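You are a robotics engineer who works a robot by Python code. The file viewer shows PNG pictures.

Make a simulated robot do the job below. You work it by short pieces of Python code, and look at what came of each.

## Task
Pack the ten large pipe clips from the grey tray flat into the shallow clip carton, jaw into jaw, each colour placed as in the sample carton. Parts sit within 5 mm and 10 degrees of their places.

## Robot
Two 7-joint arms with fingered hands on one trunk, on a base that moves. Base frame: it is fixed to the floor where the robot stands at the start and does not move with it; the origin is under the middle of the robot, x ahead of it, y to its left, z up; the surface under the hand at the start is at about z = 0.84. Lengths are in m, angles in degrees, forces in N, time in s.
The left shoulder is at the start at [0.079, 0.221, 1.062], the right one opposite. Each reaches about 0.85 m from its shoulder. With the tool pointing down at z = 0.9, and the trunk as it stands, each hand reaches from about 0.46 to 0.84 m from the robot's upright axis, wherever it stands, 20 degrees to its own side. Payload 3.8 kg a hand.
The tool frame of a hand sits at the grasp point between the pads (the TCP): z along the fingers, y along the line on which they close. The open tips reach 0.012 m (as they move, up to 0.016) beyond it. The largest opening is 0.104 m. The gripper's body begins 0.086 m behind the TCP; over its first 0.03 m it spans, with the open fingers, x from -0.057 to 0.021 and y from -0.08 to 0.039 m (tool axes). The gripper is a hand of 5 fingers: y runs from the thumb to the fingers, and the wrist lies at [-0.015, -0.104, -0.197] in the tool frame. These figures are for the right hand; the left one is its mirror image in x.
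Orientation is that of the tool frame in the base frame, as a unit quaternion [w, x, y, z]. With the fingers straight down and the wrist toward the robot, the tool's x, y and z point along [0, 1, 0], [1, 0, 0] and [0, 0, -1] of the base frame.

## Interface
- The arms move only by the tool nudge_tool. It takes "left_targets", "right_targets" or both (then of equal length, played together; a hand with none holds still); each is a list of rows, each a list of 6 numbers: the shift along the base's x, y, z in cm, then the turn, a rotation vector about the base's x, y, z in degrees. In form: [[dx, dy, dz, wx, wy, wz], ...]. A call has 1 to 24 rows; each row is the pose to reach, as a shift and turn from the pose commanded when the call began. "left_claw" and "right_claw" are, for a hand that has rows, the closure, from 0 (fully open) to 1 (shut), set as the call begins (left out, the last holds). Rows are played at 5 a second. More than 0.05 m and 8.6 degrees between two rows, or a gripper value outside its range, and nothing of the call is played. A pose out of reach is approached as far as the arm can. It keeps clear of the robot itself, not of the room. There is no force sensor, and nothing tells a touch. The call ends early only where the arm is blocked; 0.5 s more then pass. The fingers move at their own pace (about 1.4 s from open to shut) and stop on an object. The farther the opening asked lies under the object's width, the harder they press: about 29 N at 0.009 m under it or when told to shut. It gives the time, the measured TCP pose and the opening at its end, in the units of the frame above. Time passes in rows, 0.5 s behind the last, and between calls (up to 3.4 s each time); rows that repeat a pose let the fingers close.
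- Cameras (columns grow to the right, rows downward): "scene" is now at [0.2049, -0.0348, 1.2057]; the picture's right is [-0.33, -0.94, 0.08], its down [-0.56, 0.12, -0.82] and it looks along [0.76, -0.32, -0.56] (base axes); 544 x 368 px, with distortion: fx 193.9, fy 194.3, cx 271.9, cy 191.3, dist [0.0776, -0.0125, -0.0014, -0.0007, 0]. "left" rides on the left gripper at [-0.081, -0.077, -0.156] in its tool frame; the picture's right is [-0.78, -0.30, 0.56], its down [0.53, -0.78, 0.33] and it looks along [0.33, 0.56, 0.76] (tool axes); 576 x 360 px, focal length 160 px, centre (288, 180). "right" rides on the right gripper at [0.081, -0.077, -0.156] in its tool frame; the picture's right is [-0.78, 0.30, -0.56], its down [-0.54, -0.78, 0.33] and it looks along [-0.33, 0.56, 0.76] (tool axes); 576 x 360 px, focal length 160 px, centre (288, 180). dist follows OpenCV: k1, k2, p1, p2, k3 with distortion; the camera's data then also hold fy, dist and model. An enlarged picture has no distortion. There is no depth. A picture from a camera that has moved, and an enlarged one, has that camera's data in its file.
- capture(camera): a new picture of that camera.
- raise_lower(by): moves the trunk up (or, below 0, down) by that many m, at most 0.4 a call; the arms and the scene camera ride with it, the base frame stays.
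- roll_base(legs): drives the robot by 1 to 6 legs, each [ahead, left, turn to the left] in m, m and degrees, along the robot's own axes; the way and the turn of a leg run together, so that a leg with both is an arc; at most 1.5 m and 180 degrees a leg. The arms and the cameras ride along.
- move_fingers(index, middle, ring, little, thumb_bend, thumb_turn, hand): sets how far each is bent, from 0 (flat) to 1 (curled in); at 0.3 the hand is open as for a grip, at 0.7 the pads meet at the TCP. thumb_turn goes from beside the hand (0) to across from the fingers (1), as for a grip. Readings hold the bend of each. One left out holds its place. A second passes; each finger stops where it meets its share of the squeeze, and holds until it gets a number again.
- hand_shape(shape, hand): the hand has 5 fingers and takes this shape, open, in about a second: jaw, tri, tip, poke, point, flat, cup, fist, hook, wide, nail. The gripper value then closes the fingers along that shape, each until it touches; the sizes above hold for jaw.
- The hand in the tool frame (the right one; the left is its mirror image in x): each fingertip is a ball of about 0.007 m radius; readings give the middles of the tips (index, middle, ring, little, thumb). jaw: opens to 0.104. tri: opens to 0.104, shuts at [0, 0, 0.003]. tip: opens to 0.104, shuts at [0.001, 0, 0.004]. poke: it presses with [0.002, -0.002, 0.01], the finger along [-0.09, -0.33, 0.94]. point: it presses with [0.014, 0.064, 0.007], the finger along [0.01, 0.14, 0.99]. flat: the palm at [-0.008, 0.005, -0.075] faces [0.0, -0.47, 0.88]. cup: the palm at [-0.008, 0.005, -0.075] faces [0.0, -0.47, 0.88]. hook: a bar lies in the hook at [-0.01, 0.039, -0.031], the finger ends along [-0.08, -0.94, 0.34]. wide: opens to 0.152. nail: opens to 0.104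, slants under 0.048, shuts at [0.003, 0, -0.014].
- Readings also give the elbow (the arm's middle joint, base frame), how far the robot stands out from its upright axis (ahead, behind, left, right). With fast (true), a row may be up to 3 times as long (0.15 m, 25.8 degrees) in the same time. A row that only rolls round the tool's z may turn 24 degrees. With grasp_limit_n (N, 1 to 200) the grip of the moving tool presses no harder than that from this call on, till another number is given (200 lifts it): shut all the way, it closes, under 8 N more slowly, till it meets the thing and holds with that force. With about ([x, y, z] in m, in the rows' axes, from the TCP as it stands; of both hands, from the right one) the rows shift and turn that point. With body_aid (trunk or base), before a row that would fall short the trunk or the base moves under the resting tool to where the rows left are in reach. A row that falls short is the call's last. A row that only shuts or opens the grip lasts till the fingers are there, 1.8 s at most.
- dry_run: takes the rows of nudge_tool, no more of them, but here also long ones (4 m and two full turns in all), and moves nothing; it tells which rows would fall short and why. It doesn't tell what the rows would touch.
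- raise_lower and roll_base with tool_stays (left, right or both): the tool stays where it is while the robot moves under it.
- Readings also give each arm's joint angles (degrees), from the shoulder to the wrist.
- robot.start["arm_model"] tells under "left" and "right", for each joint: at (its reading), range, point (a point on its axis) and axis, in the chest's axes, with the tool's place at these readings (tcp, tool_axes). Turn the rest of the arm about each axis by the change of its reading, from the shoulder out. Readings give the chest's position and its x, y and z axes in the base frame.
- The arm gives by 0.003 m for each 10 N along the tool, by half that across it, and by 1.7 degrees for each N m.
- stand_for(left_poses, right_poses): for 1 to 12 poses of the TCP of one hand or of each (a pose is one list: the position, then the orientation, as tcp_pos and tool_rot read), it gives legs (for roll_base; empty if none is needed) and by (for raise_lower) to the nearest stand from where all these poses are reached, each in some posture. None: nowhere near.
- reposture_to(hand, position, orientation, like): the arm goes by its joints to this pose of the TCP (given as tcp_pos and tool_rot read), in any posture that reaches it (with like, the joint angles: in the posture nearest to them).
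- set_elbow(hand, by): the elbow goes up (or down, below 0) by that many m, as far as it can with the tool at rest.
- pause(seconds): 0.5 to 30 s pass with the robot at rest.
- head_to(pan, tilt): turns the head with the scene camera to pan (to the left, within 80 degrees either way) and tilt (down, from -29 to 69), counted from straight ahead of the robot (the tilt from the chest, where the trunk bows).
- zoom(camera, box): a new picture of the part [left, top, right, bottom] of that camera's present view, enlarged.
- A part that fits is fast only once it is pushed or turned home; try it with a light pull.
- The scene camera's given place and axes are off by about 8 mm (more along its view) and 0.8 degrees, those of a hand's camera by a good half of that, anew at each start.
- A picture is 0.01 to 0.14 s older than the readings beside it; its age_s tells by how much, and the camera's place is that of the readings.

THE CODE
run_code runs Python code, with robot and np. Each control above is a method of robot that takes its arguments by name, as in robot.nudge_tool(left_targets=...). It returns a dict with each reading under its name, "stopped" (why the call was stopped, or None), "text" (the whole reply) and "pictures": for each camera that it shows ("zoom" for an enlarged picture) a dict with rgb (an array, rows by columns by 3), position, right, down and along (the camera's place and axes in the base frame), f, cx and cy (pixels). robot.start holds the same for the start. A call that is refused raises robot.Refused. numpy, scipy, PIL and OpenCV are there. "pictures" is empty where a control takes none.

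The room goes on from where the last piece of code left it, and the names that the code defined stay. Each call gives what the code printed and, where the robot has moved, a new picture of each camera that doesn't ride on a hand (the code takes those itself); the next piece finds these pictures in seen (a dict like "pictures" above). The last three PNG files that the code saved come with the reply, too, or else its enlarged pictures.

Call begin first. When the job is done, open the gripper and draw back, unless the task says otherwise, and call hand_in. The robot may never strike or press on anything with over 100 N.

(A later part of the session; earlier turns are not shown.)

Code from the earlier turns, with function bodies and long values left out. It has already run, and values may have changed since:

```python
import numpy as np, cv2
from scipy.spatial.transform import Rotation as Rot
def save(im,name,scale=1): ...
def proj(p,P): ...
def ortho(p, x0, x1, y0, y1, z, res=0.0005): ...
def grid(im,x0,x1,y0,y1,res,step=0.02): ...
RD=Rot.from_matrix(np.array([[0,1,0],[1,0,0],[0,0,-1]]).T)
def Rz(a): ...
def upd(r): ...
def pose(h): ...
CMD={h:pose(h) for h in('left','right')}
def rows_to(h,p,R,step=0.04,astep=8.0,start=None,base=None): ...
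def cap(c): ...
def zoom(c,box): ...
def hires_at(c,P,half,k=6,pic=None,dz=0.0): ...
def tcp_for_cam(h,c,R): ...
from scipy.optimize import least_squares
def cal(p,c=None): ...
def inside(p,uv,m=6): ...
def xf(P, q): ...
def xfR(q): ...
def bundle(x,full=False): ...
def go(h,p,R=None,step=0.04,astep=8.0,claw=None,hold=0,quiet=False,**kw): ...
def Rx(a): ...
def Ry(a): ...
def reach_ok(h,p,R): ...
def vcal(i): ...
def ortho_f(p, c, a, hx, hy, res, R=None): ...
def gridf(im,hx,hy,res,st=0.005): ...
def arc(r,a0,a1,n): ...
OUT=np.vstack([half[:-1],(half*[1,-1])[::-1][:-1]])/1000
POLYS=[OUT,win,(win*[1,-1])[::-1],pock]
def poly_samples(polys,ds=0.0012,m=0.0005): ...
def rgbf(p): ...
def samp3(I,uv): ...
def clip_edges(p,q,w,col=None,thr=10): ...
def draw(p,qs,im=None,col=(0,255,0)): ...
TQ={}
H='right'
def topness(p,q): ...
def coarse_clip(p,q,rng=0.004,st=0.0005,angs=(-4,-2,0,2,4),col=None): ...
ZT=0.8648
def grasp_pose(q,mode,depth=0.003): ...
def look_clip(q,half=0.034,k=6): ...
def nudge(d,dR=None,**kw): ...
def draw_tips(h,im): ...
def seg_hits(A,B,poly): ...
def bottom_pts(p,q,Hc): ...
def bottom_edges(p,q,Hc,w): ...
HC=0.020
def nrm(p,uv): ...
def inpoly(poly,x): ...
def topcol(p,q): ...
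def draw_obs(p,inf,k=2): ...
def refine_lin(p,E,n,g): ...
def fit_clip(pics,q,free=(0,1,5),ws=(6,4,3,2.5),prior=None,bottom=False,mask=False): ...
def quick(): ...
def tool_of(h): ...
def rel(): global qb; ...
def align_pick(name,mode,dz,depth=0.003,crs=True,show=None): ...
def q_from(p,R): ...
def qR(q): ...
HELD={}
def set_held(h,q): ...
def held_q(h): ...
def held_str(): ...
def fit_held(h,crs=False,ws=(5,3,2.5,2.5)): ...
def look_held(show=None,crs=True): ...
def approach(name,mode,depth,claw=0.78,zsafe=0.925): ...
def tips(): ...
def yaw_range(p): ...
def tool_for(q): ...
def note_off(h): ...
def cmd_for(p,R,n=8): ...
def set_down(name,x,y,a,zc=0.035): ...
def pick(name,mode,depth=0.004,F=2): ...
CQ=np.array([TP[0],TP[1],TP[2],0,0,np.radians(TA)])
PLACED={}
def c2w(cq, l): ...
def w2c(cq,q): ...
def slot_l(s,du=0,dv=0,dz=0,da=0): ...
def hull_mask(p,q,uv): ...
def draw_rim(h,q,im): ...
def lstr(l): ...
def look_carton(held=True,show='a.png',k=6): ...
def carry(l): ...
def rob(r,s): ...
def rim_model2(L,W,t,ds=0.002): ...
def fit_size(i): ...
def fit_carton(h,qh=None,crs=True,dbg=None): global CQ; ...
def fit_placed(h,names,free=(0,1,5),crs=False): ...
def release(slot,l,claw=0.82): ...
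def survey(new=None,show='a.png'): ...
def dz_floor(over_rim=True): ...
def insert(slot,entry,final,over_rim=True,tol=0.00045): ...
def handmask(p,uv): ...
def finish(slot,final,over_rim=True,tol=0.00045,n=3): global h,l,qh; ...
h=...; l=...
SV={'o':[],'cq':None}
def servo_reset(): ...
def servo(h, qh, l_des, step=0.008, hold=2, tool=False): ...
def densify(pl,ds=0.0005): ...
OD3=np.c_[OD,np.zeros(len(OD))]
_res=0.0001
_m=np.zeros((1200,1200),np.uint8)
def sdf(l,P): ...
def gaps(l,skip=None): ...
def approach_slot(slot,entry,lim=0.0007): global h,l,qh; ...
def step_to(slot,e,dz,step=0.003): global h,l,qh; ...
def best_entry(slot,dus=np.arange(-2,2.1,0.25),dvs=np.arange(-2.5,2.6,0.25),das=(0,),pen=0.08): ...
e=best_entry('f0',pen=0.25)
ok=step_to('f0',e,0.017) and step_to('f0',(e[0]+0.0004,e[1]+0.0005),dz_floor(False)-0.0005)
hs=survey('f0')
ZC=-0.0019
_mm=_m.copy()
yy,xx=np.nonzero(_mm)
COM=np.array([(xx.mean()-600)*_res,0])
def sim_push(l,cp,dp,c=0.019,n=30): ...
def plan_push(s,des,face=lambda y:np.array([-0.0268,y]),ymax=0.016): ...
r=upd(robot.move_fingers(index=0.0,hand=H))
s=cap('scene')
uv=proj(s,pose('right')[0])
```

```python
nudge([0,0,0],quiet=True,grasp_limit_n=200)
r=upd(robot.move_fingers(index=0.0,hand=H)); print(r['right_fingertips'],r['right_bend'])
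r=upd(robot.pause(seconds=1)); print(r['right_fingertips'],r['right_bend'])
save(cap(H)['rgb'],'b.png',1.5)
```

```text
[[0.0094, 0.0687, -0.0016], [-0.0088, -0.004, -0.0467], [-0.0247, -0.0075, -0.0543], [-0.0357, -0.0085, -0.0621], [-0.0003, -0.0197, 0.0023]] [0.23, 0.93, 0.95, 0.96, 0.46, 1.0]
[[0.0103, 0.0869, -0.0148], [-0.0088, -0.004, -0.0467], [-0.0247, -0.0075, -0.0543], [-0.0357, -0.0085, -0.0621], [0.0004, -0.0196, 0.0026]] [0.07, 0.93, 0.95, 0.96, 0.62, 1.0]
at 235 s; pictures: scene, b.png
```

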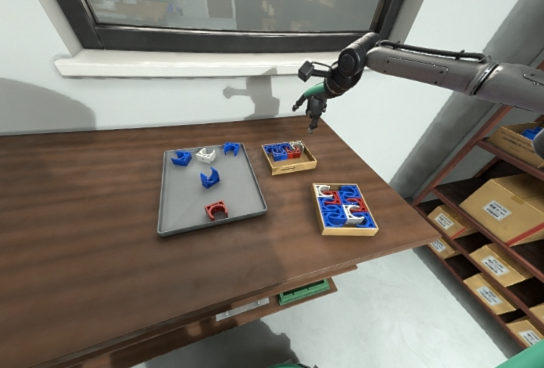

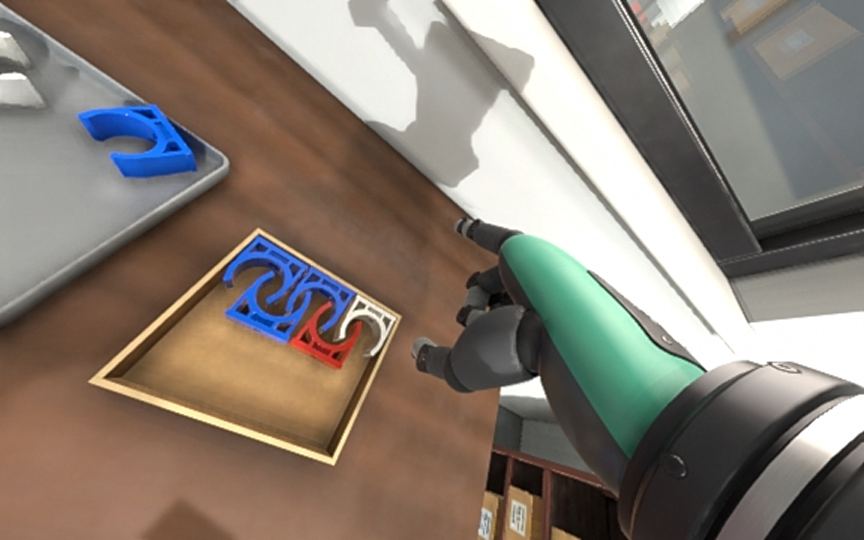

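```python
def tip_pose(pt,tipv,depth=0.005,psi=0,cq=None,tilt=None):
    cq=SV['cq'] if cq is None else cq
    R=Rz(np.degrees(cq[5])+90+psi)*RD
    if tilt is not None: R=R*tilt
    P=xf(np.array([[pt[0],pt[1],ZC-depth]]),cq)[0]; return P-R.apply(tipv),R
def tip_now(h,tipv):
    pm,Rm=tool_of(h); return qR(CQ).inv().apply(pm+Rm.apply(tipv)-CQ[:3])-[0,0,ZC]
def push(cp,dp,tipv,nrm_,depth=0.005,back=0.004,psi=0,names=(),tilt=None):
    global h
    nrm_=np.array(nrm_,float); st=cp-nrm_*back
    cq=CQ.copy(); cq[3:5]=0
    p,R=cmd_for(*tip_pose(st,tipv,-0.012,psi,cq,tilt)); z=max(p[2],CMD[H][0][2])
    go(H,[p[0],p[1],z],R,step=0.025,quiet=True); go(H,p,R,step=0.015,hold=1,quiet=True)
    h,_,_=look_carton(held=False,show=None); servo_reset(); print('  tip',(tip_now(h,tipv)*1000).round(1),'want',(st*1000).round(1))
    servo(h,None,tip_pose(st,tipv,depth,psi,tilt=tilt),step=0.006,tool=True)
    h,_,_=look_carton(held=False,show=None); print('  tip',(tip_now(h,tipv)*1000).round(1))
    servo(h,None,tip_pose(cp,tipv,depth,psi,tilt=tilt),step=0.002,hold=0,tool=True)
    servo(h,None,tip_pose(cp+dp,tipv,depth,psi,tilt=tilt),step=0.0015,tool=True)
    h,_,_=look_carton(held=False,show='b.png'); print('  tip',(tip_now(h,tipv)*1000).round(1),'want',((cp+dp)*1000).round(1))
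    servo(h,None,tip_pose(cp+dp-nrm_*0.003,tipv,depth,psi,tilt=tilt),step=0.003,hold=0,tool=True)
    nudge([0,0,0.03],step=0.01,quiet=True)
THV=np.array([0.0,-0.0195+0.0081,0.0027])
des=slot_l('f1',0.0001,0.0016); cp,dp=plan_push('f1',des); push(cp,dp,THV,(0,1)); PLACED['f1']=des
hs=survey('f1')
```

```text
f1 contact y mm -1.1 at [21.6 -3.5] push [1.4 5.5] [-0.  0.  0.]
  carton [ 0.6397 -0.2659  0.8649] [-2.000e-02  4.000e-02 -9.208e+01] {'n': 330, 'med': 0.08}
  tip [22.  -7.2 12. ] want [21.6 -7.5]
  move mm [ -0.3   0.5 -17. ] [-0.3 -0.  -0.1] off [-1.6 -0.2  0.3  0.3  0.4  0.1]
  carton [ 0.6409 -0.2662  0.8662] [-2.000e-02  3.000e-02 -9.215e+01] {'n': 315, 'med': 0.08}
  tip [21.8 -7.2 -5. ]
  move mm [ 3.9 -0.   0. ] [ 0.1 -0.1 -0. ] off [-1.3 -0.4  0.3  0.1  0.6  0.1]
  move mm [ 5.4 -1.6  0. ] [0. 0. 0.] off [-1.3 -0.4  0.3  0.1  0.6  0.1]
  carton [ 0.6411 -0.2665  0.8654] [-1.000e-02 -0.000e+00 -9.206e+01] {'n': 351, 'med': 0.06}
  tip [23.   1.  -5.1] want [22.9  2. ]
  move mm [-2.5  0.1  0. ] [ 0.1 -0.1 -0. ] off [-2.5 -0.4  0.2 -0.   0.7  0.1]
  carton [ 0.641  -0.2666  0.8657] [-5.000e-02  1.000e-02 -9.214e+01] {'n': 488, 'med': 0.07}
  f1 du 0.29 dv 1.26 dz -0.00 tilt -0.0 -0.0 da -0.60 208 0.27
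  f1 du 0.29 dv 1.26 dz -0.09 tilt -0.4 -0.4 da -0.66 207 0.24
  F0 du -0.72 dv -0.66 dz -0.00 tilt 0.0 0.0 da -0.16 207 0.29
  F2 du 0.66 dv 0.75 dz -0.00 tilt -0.0 0.0 da 0.26 209 0.13
  F1 du -0.35 dv 0.82 dz -0.00 tilt 0.0 -0.0 da 0.58 202 0.25
  f1 du 0.29 dv 1.26 dz -0.00 tilt -0.0 0.0 da -0.60 208 0.27
  f0 du -3.31 dv -4.22 dz -0.00 tilt 0.0 0.0 da 1.83 206 0.27
at 244 s; pictures: scene, b.png, a.png
```

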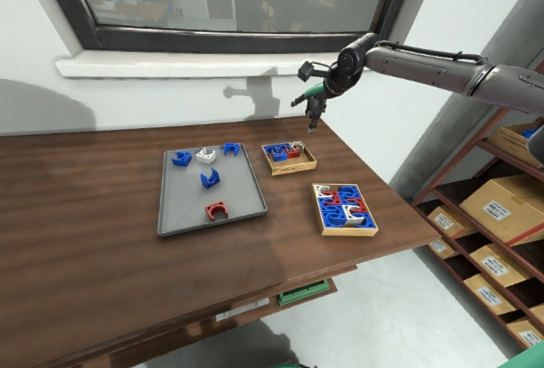

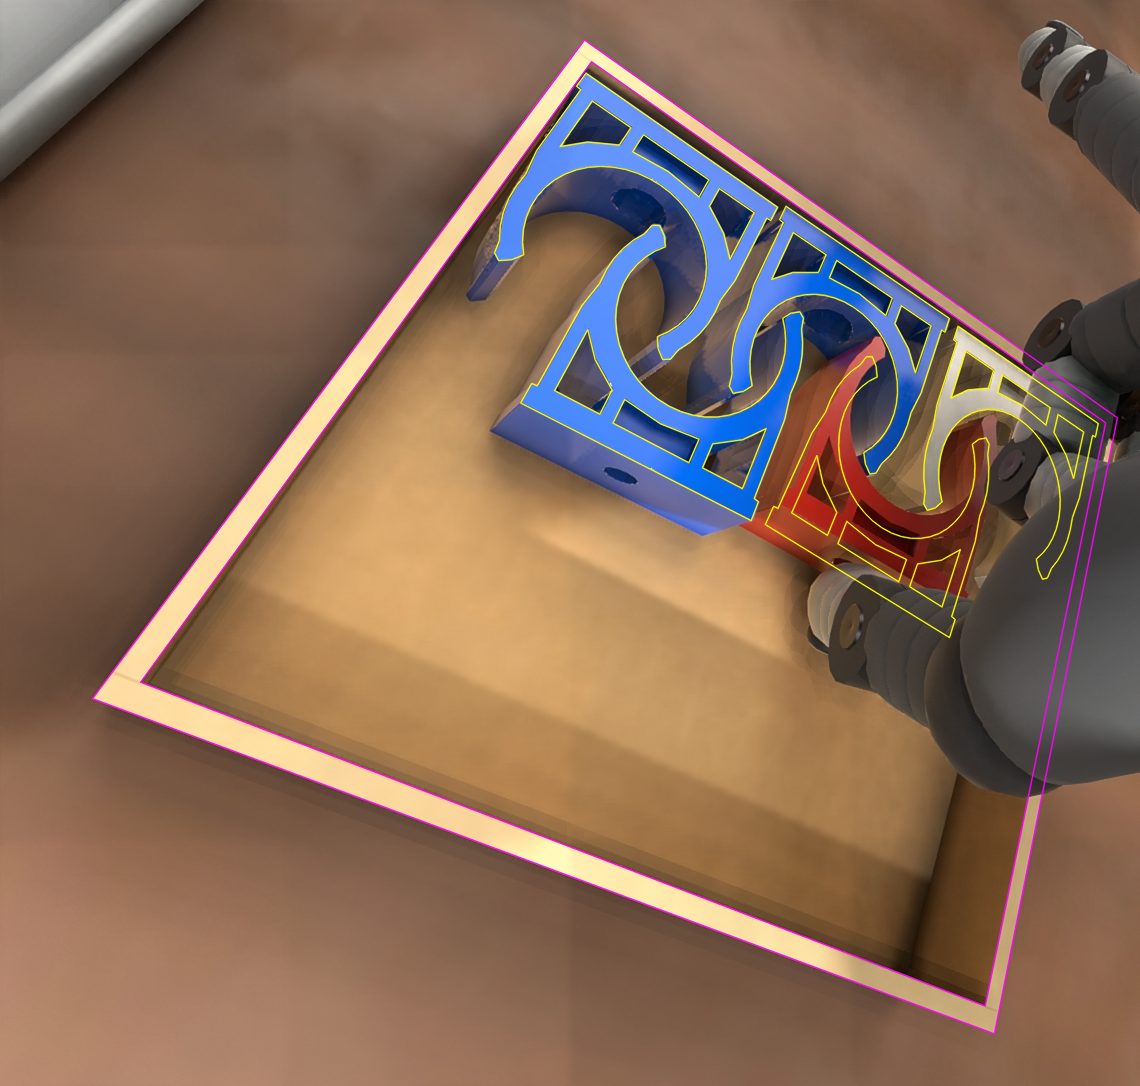

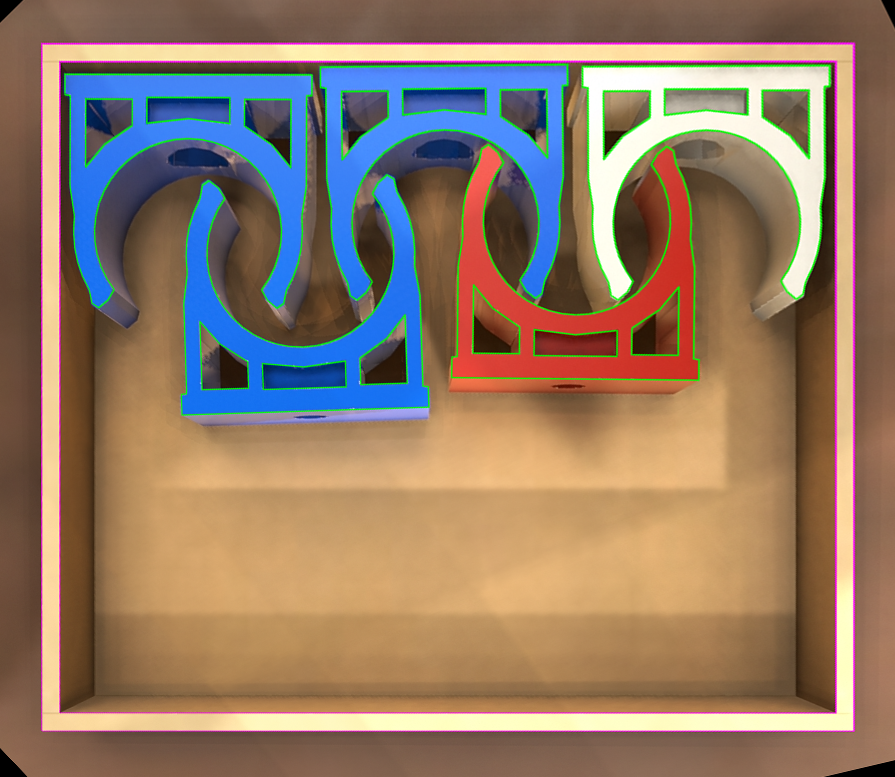

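```python
des=slot_l('f0',-0.0004,0.0004); cp,dp=plan_push('f0',des); push(cp,dp,THV,(0,1)); PLACED['f0']=des
hs=survey('f0')
```

```text
f0 contact y mm 9.7 at [-33.8  -4.1] push [2.  4.9] [-0.  0.  0.]
  carton [ 0.6409 -0.266   0.8655] [-4.0e-02  3.0e-02 -9.2e+01] {'n': 272, 'med': 0.09}
  tip [-34.1  -7.9  11.9] want [-33.8  -8.1]
  move mm [ -0.2  -0.3 -16.9] [0.  0.1 0. ] off [-0.6 -0.6  0.6 -0.   0.3  0.1]
  carton [ 0.6406 -0.2681  0.8655] [ 1.000e-02  1.000e-02 -9.204e+01] {'n': 244, 'med': 0.08}
  tip [-33.9  -8.4  -5.2]
  move mm [ 4.2 -0.2  0.1] [ 0.   0.1 -0. ] off [-0.9 -0.5  0.5 -0.1  0.2  0.1]
  move mm [ 4.8 -2.2  0. ] [0. 0. 0.] off [-0.9 -0.5  0.5 -0.1  0.2  0.1]
  carton [ 0.6415 -0.2669  0.8639] [-3.000e-02  2.000e-02 -9.201e+01] {'n': 288, 'med': 0.08}
  tip [-32.    0.3  -4.7] want [-31.8   0.8]
  move mm [-2.8 -0.  -0.1] [-0.  -0.2 -0. ] off [-1.2 -0.3  0.7  0.   0.6  0.1]
  carton [ 0.641  -0.2675  0.8652] [-7.000e-02 -1.000e-02 -9.218e+01] {'n': 488, 'med': 0.07}
  f0 du -1.59 dv 0.43 dz 0.00 tilt -0.0 -0.0 da -1.81 209 0.28
  f0 du -1.61 dv 0.47 dz -0.27 tilt -0.0 0.2 da -1.80 209 0.2
  F0 du -0.73 dv -0.66 dz 0.00 tilt 0.0 -0.0 da -0.19 207 0.31
  F2 du 0.66 dv 0.76 dz 0.00 tilt -0.0 -0.0 da 0.26 209 0.13
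  F1 du -0.35 dv 0.82 dz 0.00 tilt 0.0 -0.0 da 0.56 202 0.29
  f1 du 0.29 dv 1.26 dz -0.00 tilt -0.0 0.0 da -0.59 205 0.24
  f0 du -1.59 dv 0.43 dz -0.00 tilt -0.0 0.0 da -1.81 209 0.27
at 253 s; pictures: scene, b.png, a.png
```

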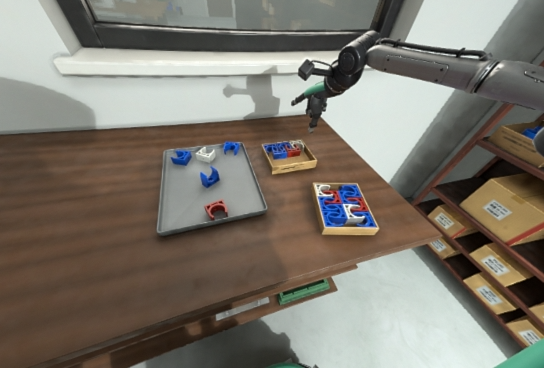

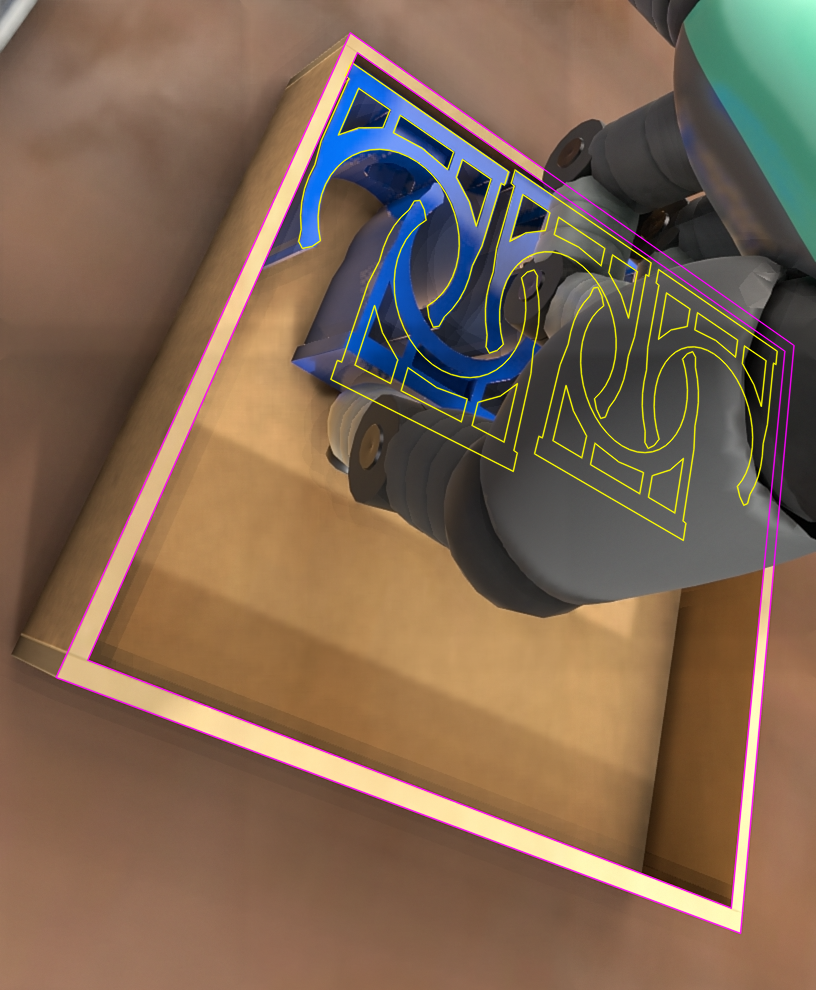

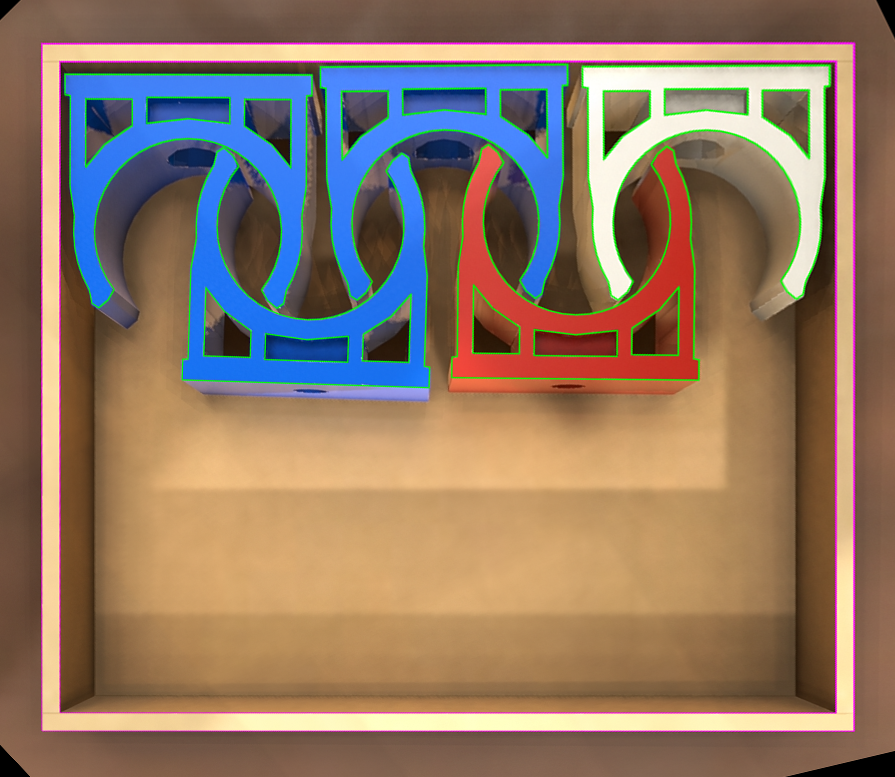

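```python
push(np.array([-0.0205,0.0008]),np.array([0.0008,0.0018]),THV,(0,1),back=0.003); PLACED['f0']=slot_l('f0',-0.001,0.0015)
PLACED['F0']=slot_l('F0',-0.0006,0.0003)
hs=survey('f0')
```

```text
carton [ 0.6414 -0.2665  0.8659] [-4.000e-02  5.000e-02 -9.208e+01] {'n': 314, 'med': 0.06}
  tip [-21.1  -1.7  10.8] want [-20.5  -2.2]
  move mm [ -0.6  -0.6 -15.8] [ 0.1 -0.1  0.1] off [ 0.4  0.1  0.3 -0.   0.5 -0.1]
  carton [ 0.6402 -0.2671  0.8649] [-4.000e-02  6.000e-02 -9.213e+01] {'n': 299, 'med': 0.06}
  tip [-20.5  -2.1  -4.6]
  move mm [ 2.9 -0.1 -0.3] [ 0.  -0.   0.1] off [ 0.5  0.   0.7 -0.1  0.5 -0.2]
  move mm [ 1.8 -0.9  0. ] [ 0. -0.  0.] off [ 0.5  0.   0.7 -0.1  0.5 -0.2]
  carton [ 0.6428 -0.2663  0.8644] [-3.000e-02  8.000e-02 -9.216e+01] {'n': 304, 'med': 0.06}
  tip [-19.4   2.   -5. ] want [-19.7   2.6]
  move mm [-2.7  0.2 -0. ] [ 0.  -0.   0.1] off [-0.2 -0.2  0.5 -0.1  0.5 -0.3]
  carton [ 0.6422 -0.2673  0.8652] [-6.000e-02 -6.000e-02 -9.212e+01] {'n': 488, 'med': 0.06}
  f0 du -1.57 dv 2.23 dz -0.00 tilt -0.0 0.0 da -0.95 201 0.26
  f0 du -1.58 dv 2.26 dz -0.26 tilt -0.1 0.3 da -0.93 200 0.2
  F0 du -0.72 dv -0.62 dz 0.00 tilt -0.0 0.0 da -0.12 204 0.27
  F2 du 0.66 dv 0.75 dz -0.00 tilt -0.0 -0.0 da 0.25 209 0.15
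  F1 du -0.56 dv 0.95 dz 0.00 tilt -0.0 -0.0 da 0.14 206 0.25
  f1 du 0.30 dv 1.26 dz -0.00 tilt -0.0 -0.0 da -0.58 206 0.26
  f0 du -1.57 dv 2.23 dz 0.00 tilt -0.0 0.0 da -0.95 201 0.26
at 262 s; pictures: scene, b.png, a.png
```

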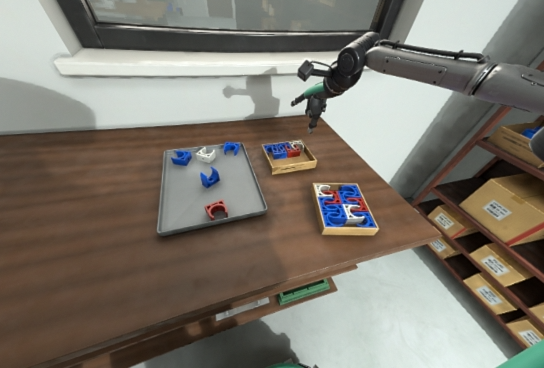

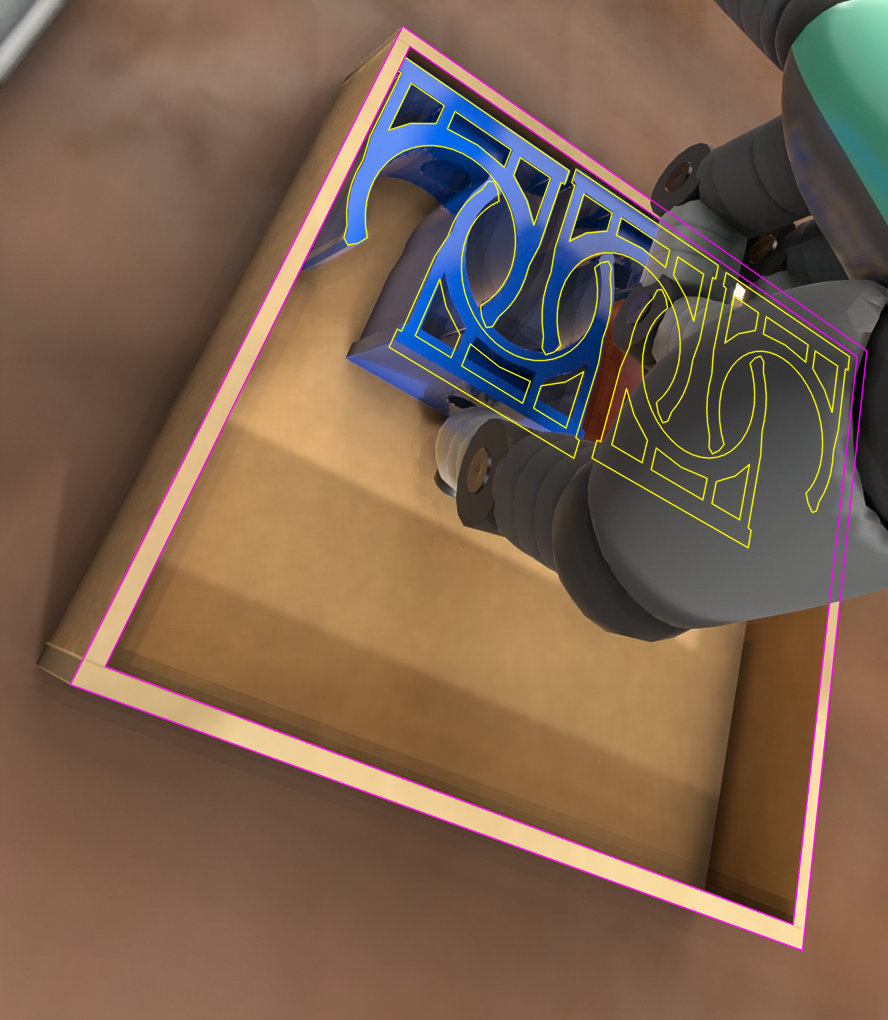

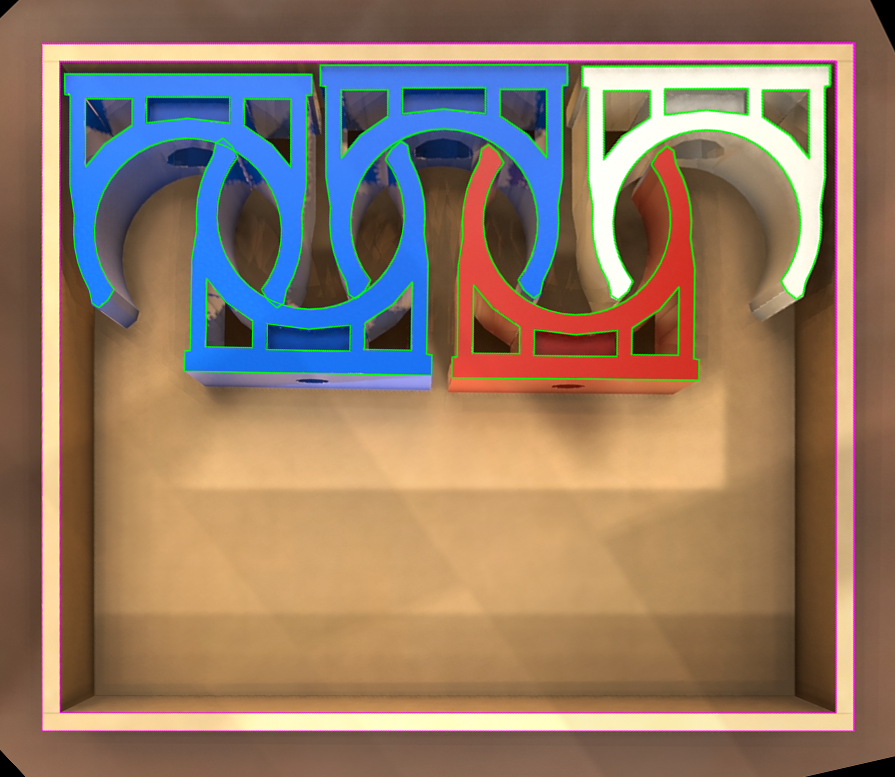

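```python
upd(robot.hand_shape(shape='tip',hand=H)); nudge([0,0,0.02],claw=0.78,hold=3,quiet=True); print(tips())
R=Rz(20)*RD
go('right',tcp_for_cam('right',[0.53,-0.02,1.12],R),R,hold=2)
p=cal(cap('right'),H); save(p['rgb'],'a.png',1.5)
ht2=cal(hires_at('right',[0.60,-0.03,0.862],(0.145,0.11),k=5,pic=p)); ht2['nomask']=True
for k in('b1','b2','w1','r2'):
    q=TQ[k].copy(); q,s=coarse_clip(ht2,q); q,inf=fit_clip([ht2],q,free=(0,1,2,5),ws=(4,3,2.5),bottom=True); TQ[k]=q; print(k,q[:3].round(4),np.degrees(q[5]).round(1),inf['n'])
o=ortho(ht2,0.52,0.66,-0.09,0.05,0.8845,0.0002); save(grid(o,0.52,0.66,-0.09,0.05,0.0002,0.01),'b.png')
save(ht2['rgb'],'c.png')
```

```text
w 0.0324 idx [ 0.4 23.   3.9] mid [ -8.8  -4.  -46.7] th [  0.5 -24.3   4. ]
right at [ 0.6313 -0.0694  0.9634] err mm [ 1.2  0.4 -0.6] deg [-0.1  0.3  0. ] w 0.023 t 267.2
b1 [0.7096 0.0415 0.8647] 65.7 276
b2 [ 0.7068 -0.1061  0.8684] 152.7 44
w1 [ 0.71   -0.0375  0.8646] -37.7 244
r2 [ 0.48   -0.032   0.8643] -167.8 242
at 267 s; pictures: scene, a.png, b.png, c.png
```

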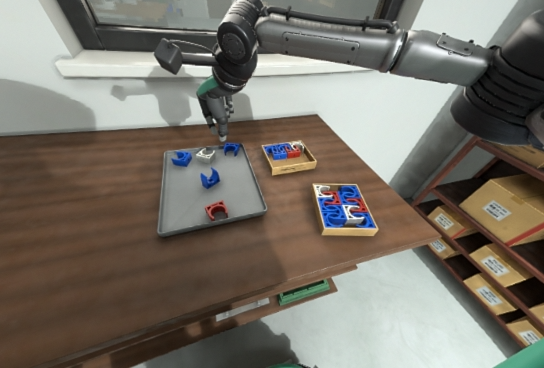

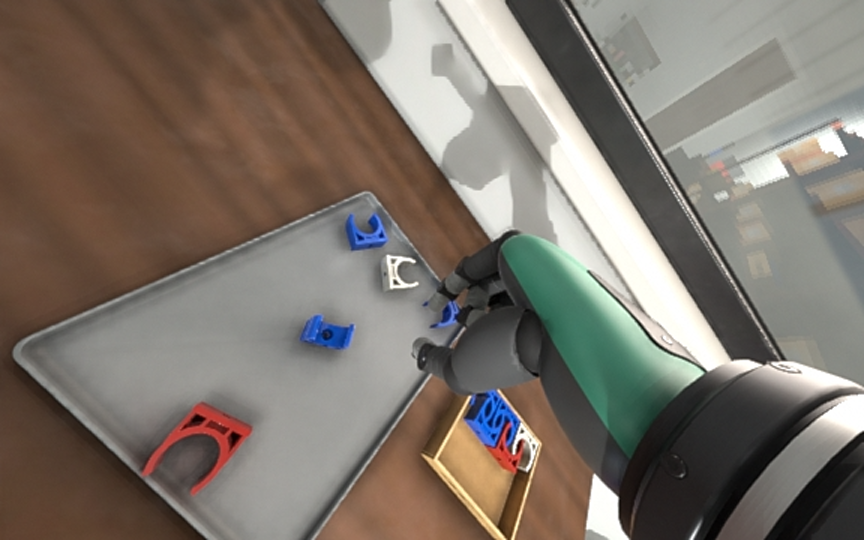

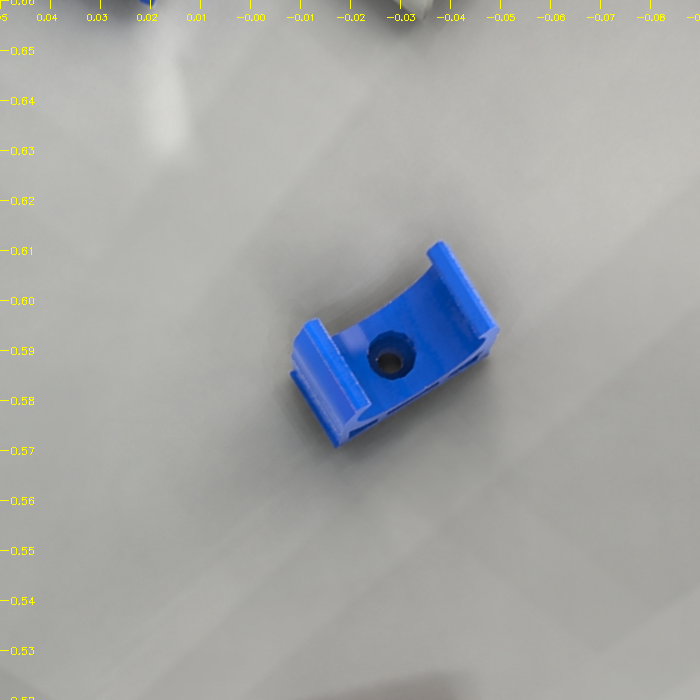

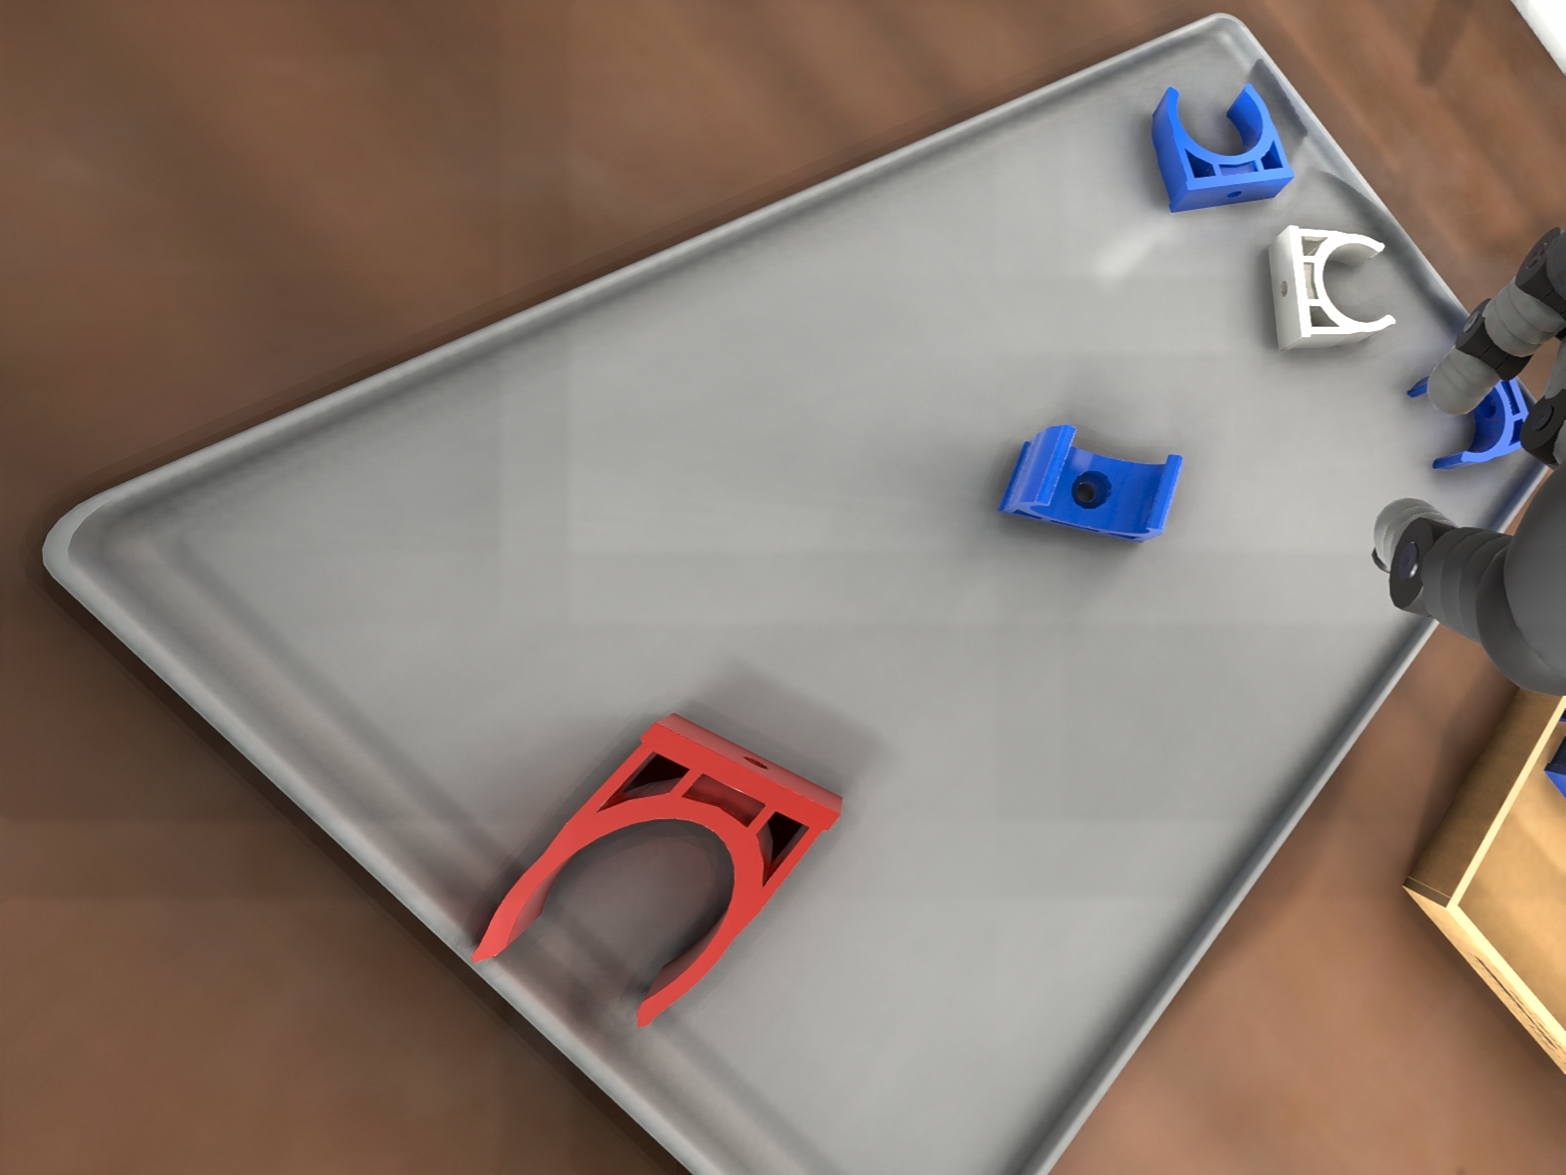

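```python
TQ['b2']=np.array([0.7116,-0.1040,ZT,0,0,np.radians(154.8)])
ZF=ZT-HC-0.0003
def lean(psi,th): return Rz(psi)*RD*Ry(th)   # th>0: tool z tips toward tool +x, so the hand's body leans to the little-finger side
P3=np.array([0.5951,-0.0308,ZF+0.016])
R1=lean(121.2,20); R2=lean(0,-42)
print('body lean dir',-R1.apply([0,0,1]),-R2.apply([0,0,1]))
tp=lambda P,R:P-R.apply([0,0,0.0035])
p1=tp(P3,R1); rows=[]; st=CMD[H]
for p_,R_ in[(p1+[0,0,0.07],R1),(p1,R1),(p1+[0,0,0.03],R1),(np.array([0.56,-0.03,0.90]),lean(60,0)),(np.array([0.56,-0.03,0.90]),R2),(np.array([0.56,-0.03,0.862]),R2)]:
    rows+=rows_to(H,p_,R_,0.15,25,start=st); st=(p_,R_)
t=robot.dry_run(right_targets=[[float(x) for x in r] for r in rows])['text']; print(len(rows),t)
if t.startswith('every'):
    go(H,*cmd_for(p1+[0,0,0.07],R1),claw=0.45,hold=2)
    go(H,*cmd_for(p1+[0,0,0.035],R1),step=0.012,hold=1); print(tips())
    p=cal(cap(H),H); hh=cal(hires_at(H,P3+[0,0,0.01],0.05,pic=p,dz=0.02))
    # standing clip: x' up, top face toward +31 deg
    zt=np.array([np.cos(np.radians(31.2)),np.sin(np.radians(31.2)),0]); 
    def stand_q(c,zt):
        M=np.stack([[0,0,1],np.cross(zt,[0,0,1]),zt],1); return q_from(np.array([c[0],c[1],ZF+0.0268])+zt*0.01,Rot.from_matrix(M))
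    im=draw(hh,[stand_q(P3,zt),stand_q(P3,-zt)]); save(draw_tips(hh,im),'a.png')
```

```text
body lean dir [0.29255181 0.17717567 0.93969262] [-0.          0.66913061  0.74314483]
14 right hand would fall short: row 4, 5, 6, 7, 8 (row 4: the arm is stretched; short by 0.002 m and 3.0 degrees; another posture of the arm reaches the last pose; with body_aid the robot looks for a place from which the rows are in reach)
right fingertips at the last pose, as now bent (base frame): [[0.578, -0.034, 0.86], [0.556, -0.005, 0.903], [0.553, -0.013, 0.92], [0.552, -0.016, 0.933], [0.541, -0.033, 0.861]]
at 267 s; pictures: scene
```

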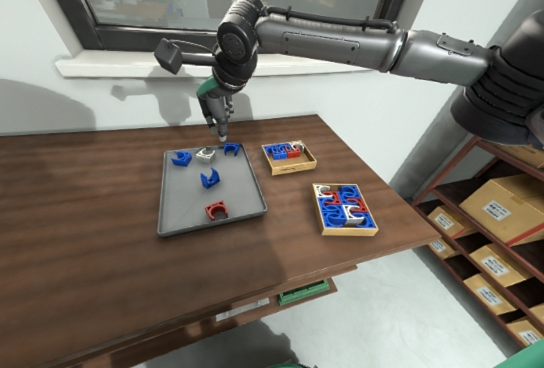

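```python
def test(seq):
    rows=[]; st=CMD[H]
    for p_,R_ in seq: rows+=rows_to(H,p_,R_,0.15,25,start=st); st=(p_,R_)
    t=robot.dry_run(right_targets=[[float(x) for x in r] for r in rows])['text']; return t.split('\n')[0][:200]
for psi,th,psi2,th2 in[(121.2,14,0,-45),(121.2,10,0,-45),(121.2,5,0,-48),(-58.8,-40,-58.8,22),(-58.8,-35,-58.8,22)]:
    R1=lean(psi,th); p1=tp(P3,R1); R2=lean(psi2,th2)
    print(psi,th,test([(p1+[0,0,0.07],R1),(p1,R1),(p1+[0,0,0.03],R1),(np.array([0.56,-0.03,0.90]),lean((psi+psi2)/2,0)),(np.array([0.56,-0.03,0.90]),R2),(np.array([0.56,-0.03,0.862]),R2)]))
```

```text
121.2 14 right hand would fall short: row 5, 6, 7, 8 (row 5: the arm is stretched; short by 0.008 m and 14.0 degrees; another posture of the arm reaches the last pose; with body_aid the robot looks for a place
121.2 10 right hand would fall short: row 5, 6, 7 (row 5: the arm is stretched; short by 0.004 m and 7.0 degrees; another posture of the arm reaches the last pose; with body_aid the robot looks for a place fro
121.2 5 every row is in reach
-58.8 -40 right hand would fall short: row 4, 5, 6, 7 (row 4: joint 2, 6 at its end (1 is at the shoulder); short by 0.01 m and 15.0 degrees; another posture of the arm reaches the last pose; with body_aid the 
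-58.8 -35 right hand would fall short: row 4, 5, 6, 7 (row 4: joint 2 at its end (1 is at the shoulder); short by 0.007 m and 11.0 degrees; another posture of the arm reaches the last pose; with body_aid the ro
at 267 s; pictures: scene
```

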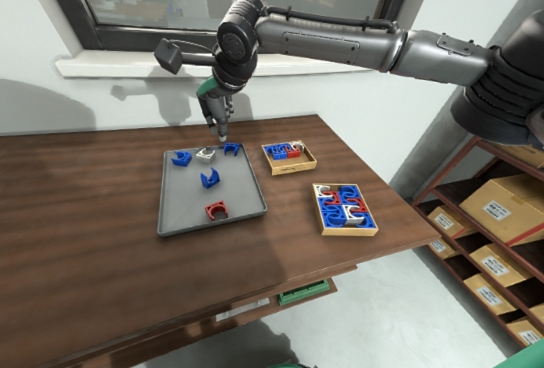

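```python
R1=lean(121.2,3); p1=tp(P3,R1)
go(H,*cmd_for(p1+[0,0,0.08],R1),claw=0.45,hold=2)
go(H,*cmd_for(p1+[0,0,0.012],R1),step=0.012,hold=1); print(tips())
p=cal(cap(H),H); hh=cal(hires_at(H,P3+[0,0,0.005],0.045,pic=p,dz=0.02))
zt=np.array([np.cos(np.radians(31.2)),np.sin(np.radians(31.2)),0])
def stand_q(c,zt):
    M=np.stack([[0,0,1],np.cross(zt,[0,0,1]),zt],1); return q_from(np.array([c[0],c[1],ZF+0.0268])+zt*0.01,Rot.from_matrix(M))
hh['nomask']=True
qs,inf=fit_clip([hh],stand_q(P3,-zt),free=range(6),ws=(7,5,3,2.5),bottom=True,prior=np.array([.002,.002,.002,.05,.05,.05])); print(qs,inf['n'],inf['med'])
cpt=xf(np.array([[-0.0268+0.016,0,-0.01]]),qs)[0]; print(cpt,P3,tool_of(hh)[0],xfR(qs).round(3))
im=draw(hh,[qs]); save(draw_tips(hh,im),'a.png')
```

```text
right at [ 0.5956 -0.0304  0.9437] err mm [-0.2 -1.2  0.3] deg [-0.4 -0.2  0.1] w 0.0561 t 270.5
right at [ 0.5962 -0.0316  0.8767] err mm [ 0.4 -2.4  1.3] deg [-0.5 -0.3 -0. ] w 0.0561 t 272.1
w 0.0561 idx [-0.2 35.2  4.3] mid [ -8.8  -4.  -46.7] th [  0.6 -36.8   2.7]
[ 0.58610498 -0.03687811  0.87146853  0.82053742 -1.3393295   0.55176174] 222 0.23
[ 0.59464286 -0.03167393  0.86066755] [ 0.5951 -0.0308  0.8605] [ 0.59662506 -0.03276403  0.87618843] [[-0.001 -0.522 -0.853]
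 [ 0.002  0.853 -0.522]
 [ 1.    -0.002  0.   ]]
at 272 s; pictures: scene, a.png
```

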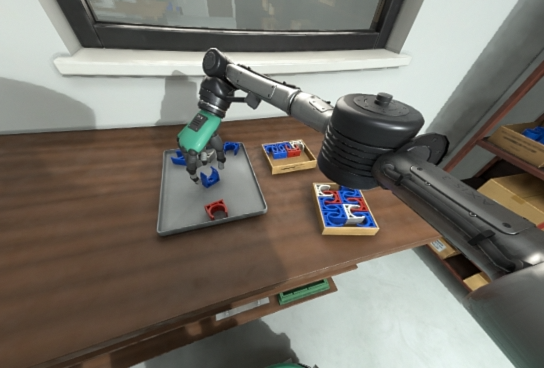

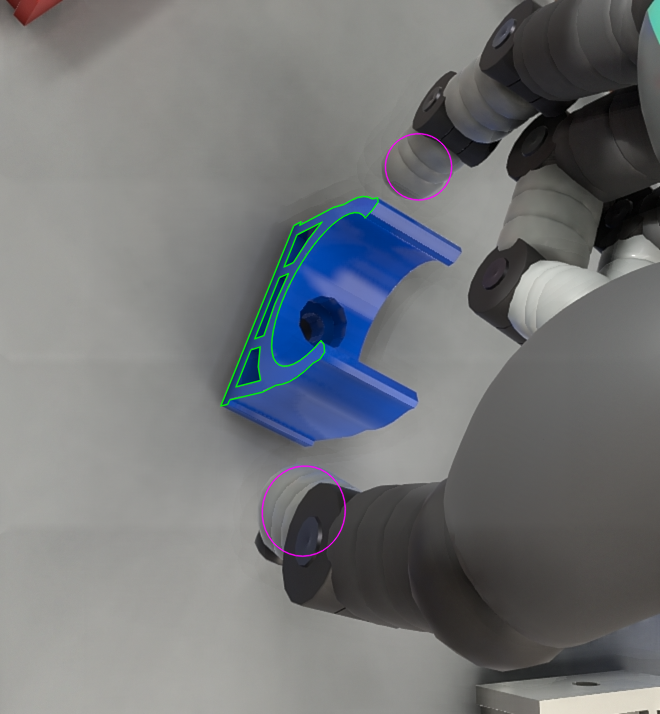

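```python
pm,Rm=tool_of(hh); d=tp(cpt,R1)-pm; print(d)
nudge(d,step=0.006,hold=1)
p=cal(cap(H),H); hh=cal(hires_at(H,P3+[0,0,0.005],0.04,pic=p,dz=0.02)); hh['nomask']=True
qs,inf=fit_clip([hh],qs,free=range(6),ws=(7,5,3,2.5),bottom=True,prior=np.array([.002,.002,.002,.05,.05,.05])); set_held(hh,qs)
print('pinch point in tool',(HELD['p']+HELD['R'].apply([-0.0108,0,-0.01]))*1000,inf['n'])
nudge([0,0,0],claw=1,hold=8,grasp_limit_n=3); print(tips())
nudge([0,0,0.005],step=0.003); print(tips())
def look_side(show='a.png'):
    p=cal(cap(H),H); hh=cal(hires_at(H,tool_of(p)[0]+[0,0,0.005],0.04,pic=p,dz=0.02)); hh['nomask']=True
    q,inf=fit_clip([hh],held_q(hh),free=range(6),ws=(7,5,3,2.5),bottom=True,prior=np.array([.002,.002,.002,.05,.05,.05])); set_held(hh,q)
    V=np.vstack([xf(np.c_[OUT,np.full(len(OUT),z)],q) for z in(0,-HC)])
    print('pinch in tool',((HELD['p']+HELD['R'].apply([-0.0108,0,-0.01]))*1000).round(1),inf['n'],'axis from upright',np.degrees(np.arccos(xfR(q)[2,0])).round(1),'lowest above floor',((V[:,2].min()-ZF)*1000).round(1)); save(draw(hh,[q]),show)
    return q,V[:,2].min()-ZF
qs,low=look_side()
```

```text
[-0.00182553  0.00118499 -0.01202568]
right at [ 0.5945 -0.0282  0.8642] err mm [ 0.6 -0.2  0.9] deg [-0.5 -0.3 -0. ] w 0.0561 t 273.0
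pinch point in tool [-0.83917064 -0.95829184  3.45721568] 225
right at [ 0.5947 -0.0282  0.8646] err mm [ 0.8 -0.2  1.3] deg [-0.4 -0.1 -0. ] w 0.0376 t 275.8
w 0.0376 idx [ 0.2 25.   3.7] mid [ -7.8  -4.1 -52.5] th [  0.2 -29.2   2.7]
right at [ 0.5934 -0.0294  0.8696] err mm [-0.5 -1.4  1.3] deg [-0.5 -0.3 -0. ] w 0.0375 t 276.5
w 0.0375 idx [ 0.2 25.   3.7] mid [ -7.8  -4.1 -52.5] th [ -0.3 -28.    3.1]
pinch in tool [-0.6 -0.8  3.8] 236 axis from upright 1.3 lowest above floor 3.7
at 277 s; pictures: scene, a.png
```

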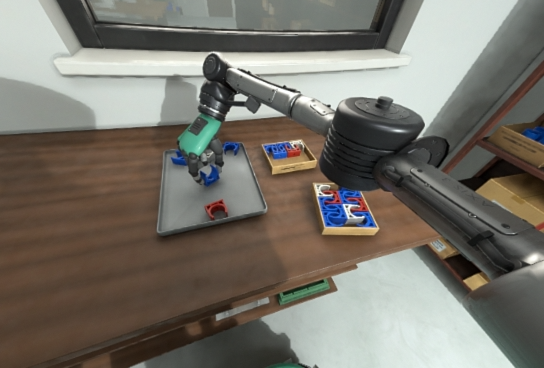

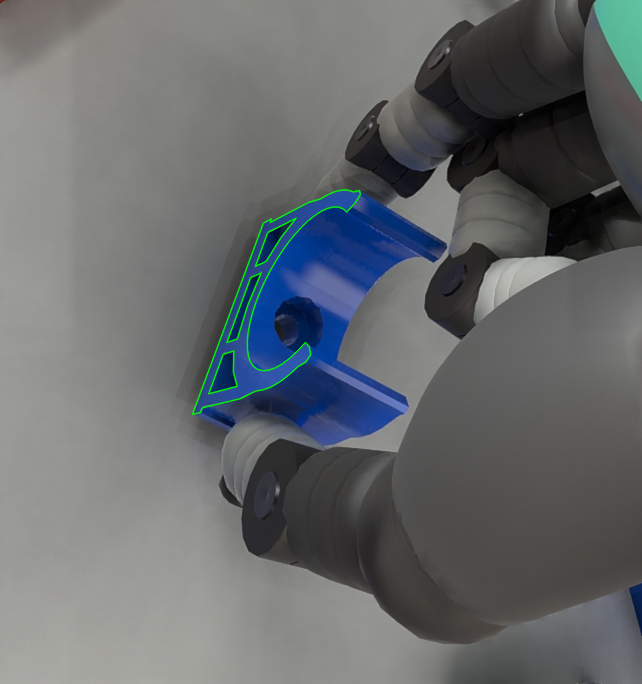

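```python
nudge([-0.005,0,0.03],step=0.01,quiet=True)
go(H,[0.58,-0.03,0.90],lean(10,0),step=0.02,astep=7)
R2=lean(10,-48); go(H,[0.58,-0.03,0.90],R2,astep=6,hold=1)
qs,low=look_side()
nudge([0,0,-(low-0.010)],step=0.008,hold=1); qs,low=look_side()
print(cap(H)['position'])
save(cap('scene')['rgb'],'b.png',2)
```

```text
right at [ 0.5784 -0.0295  0.9021] err mm [-1.6  0.5  2.1] deg [-0.1  0.4  0.2] w 0.0362 t 281.4
right at [ 0.5804 -0.0305  0.9008] err mm [ 0.4 -0.5  0.8] deg [-0.4  0.2 -0.4] w 0.0362 t 283.7
pinch in tool [-0.3 -0.7  4.4] 243 axis from upright 50.1 lowest above floor 36.4
right at [ 0.58   -0.0312  0.8746] err mm [ 0.  -1.2  1. ] deg [-0.1  0.3 -0.5] w 0.0371 t 284.9
pinch in tool [-0.7 -1.   4. ] 223 axis from upright 50.2 lowest above floor 7.6
[0.4753 0.1235 0.9162]
at 285 s; pictures: scene, a.png, b.png
```

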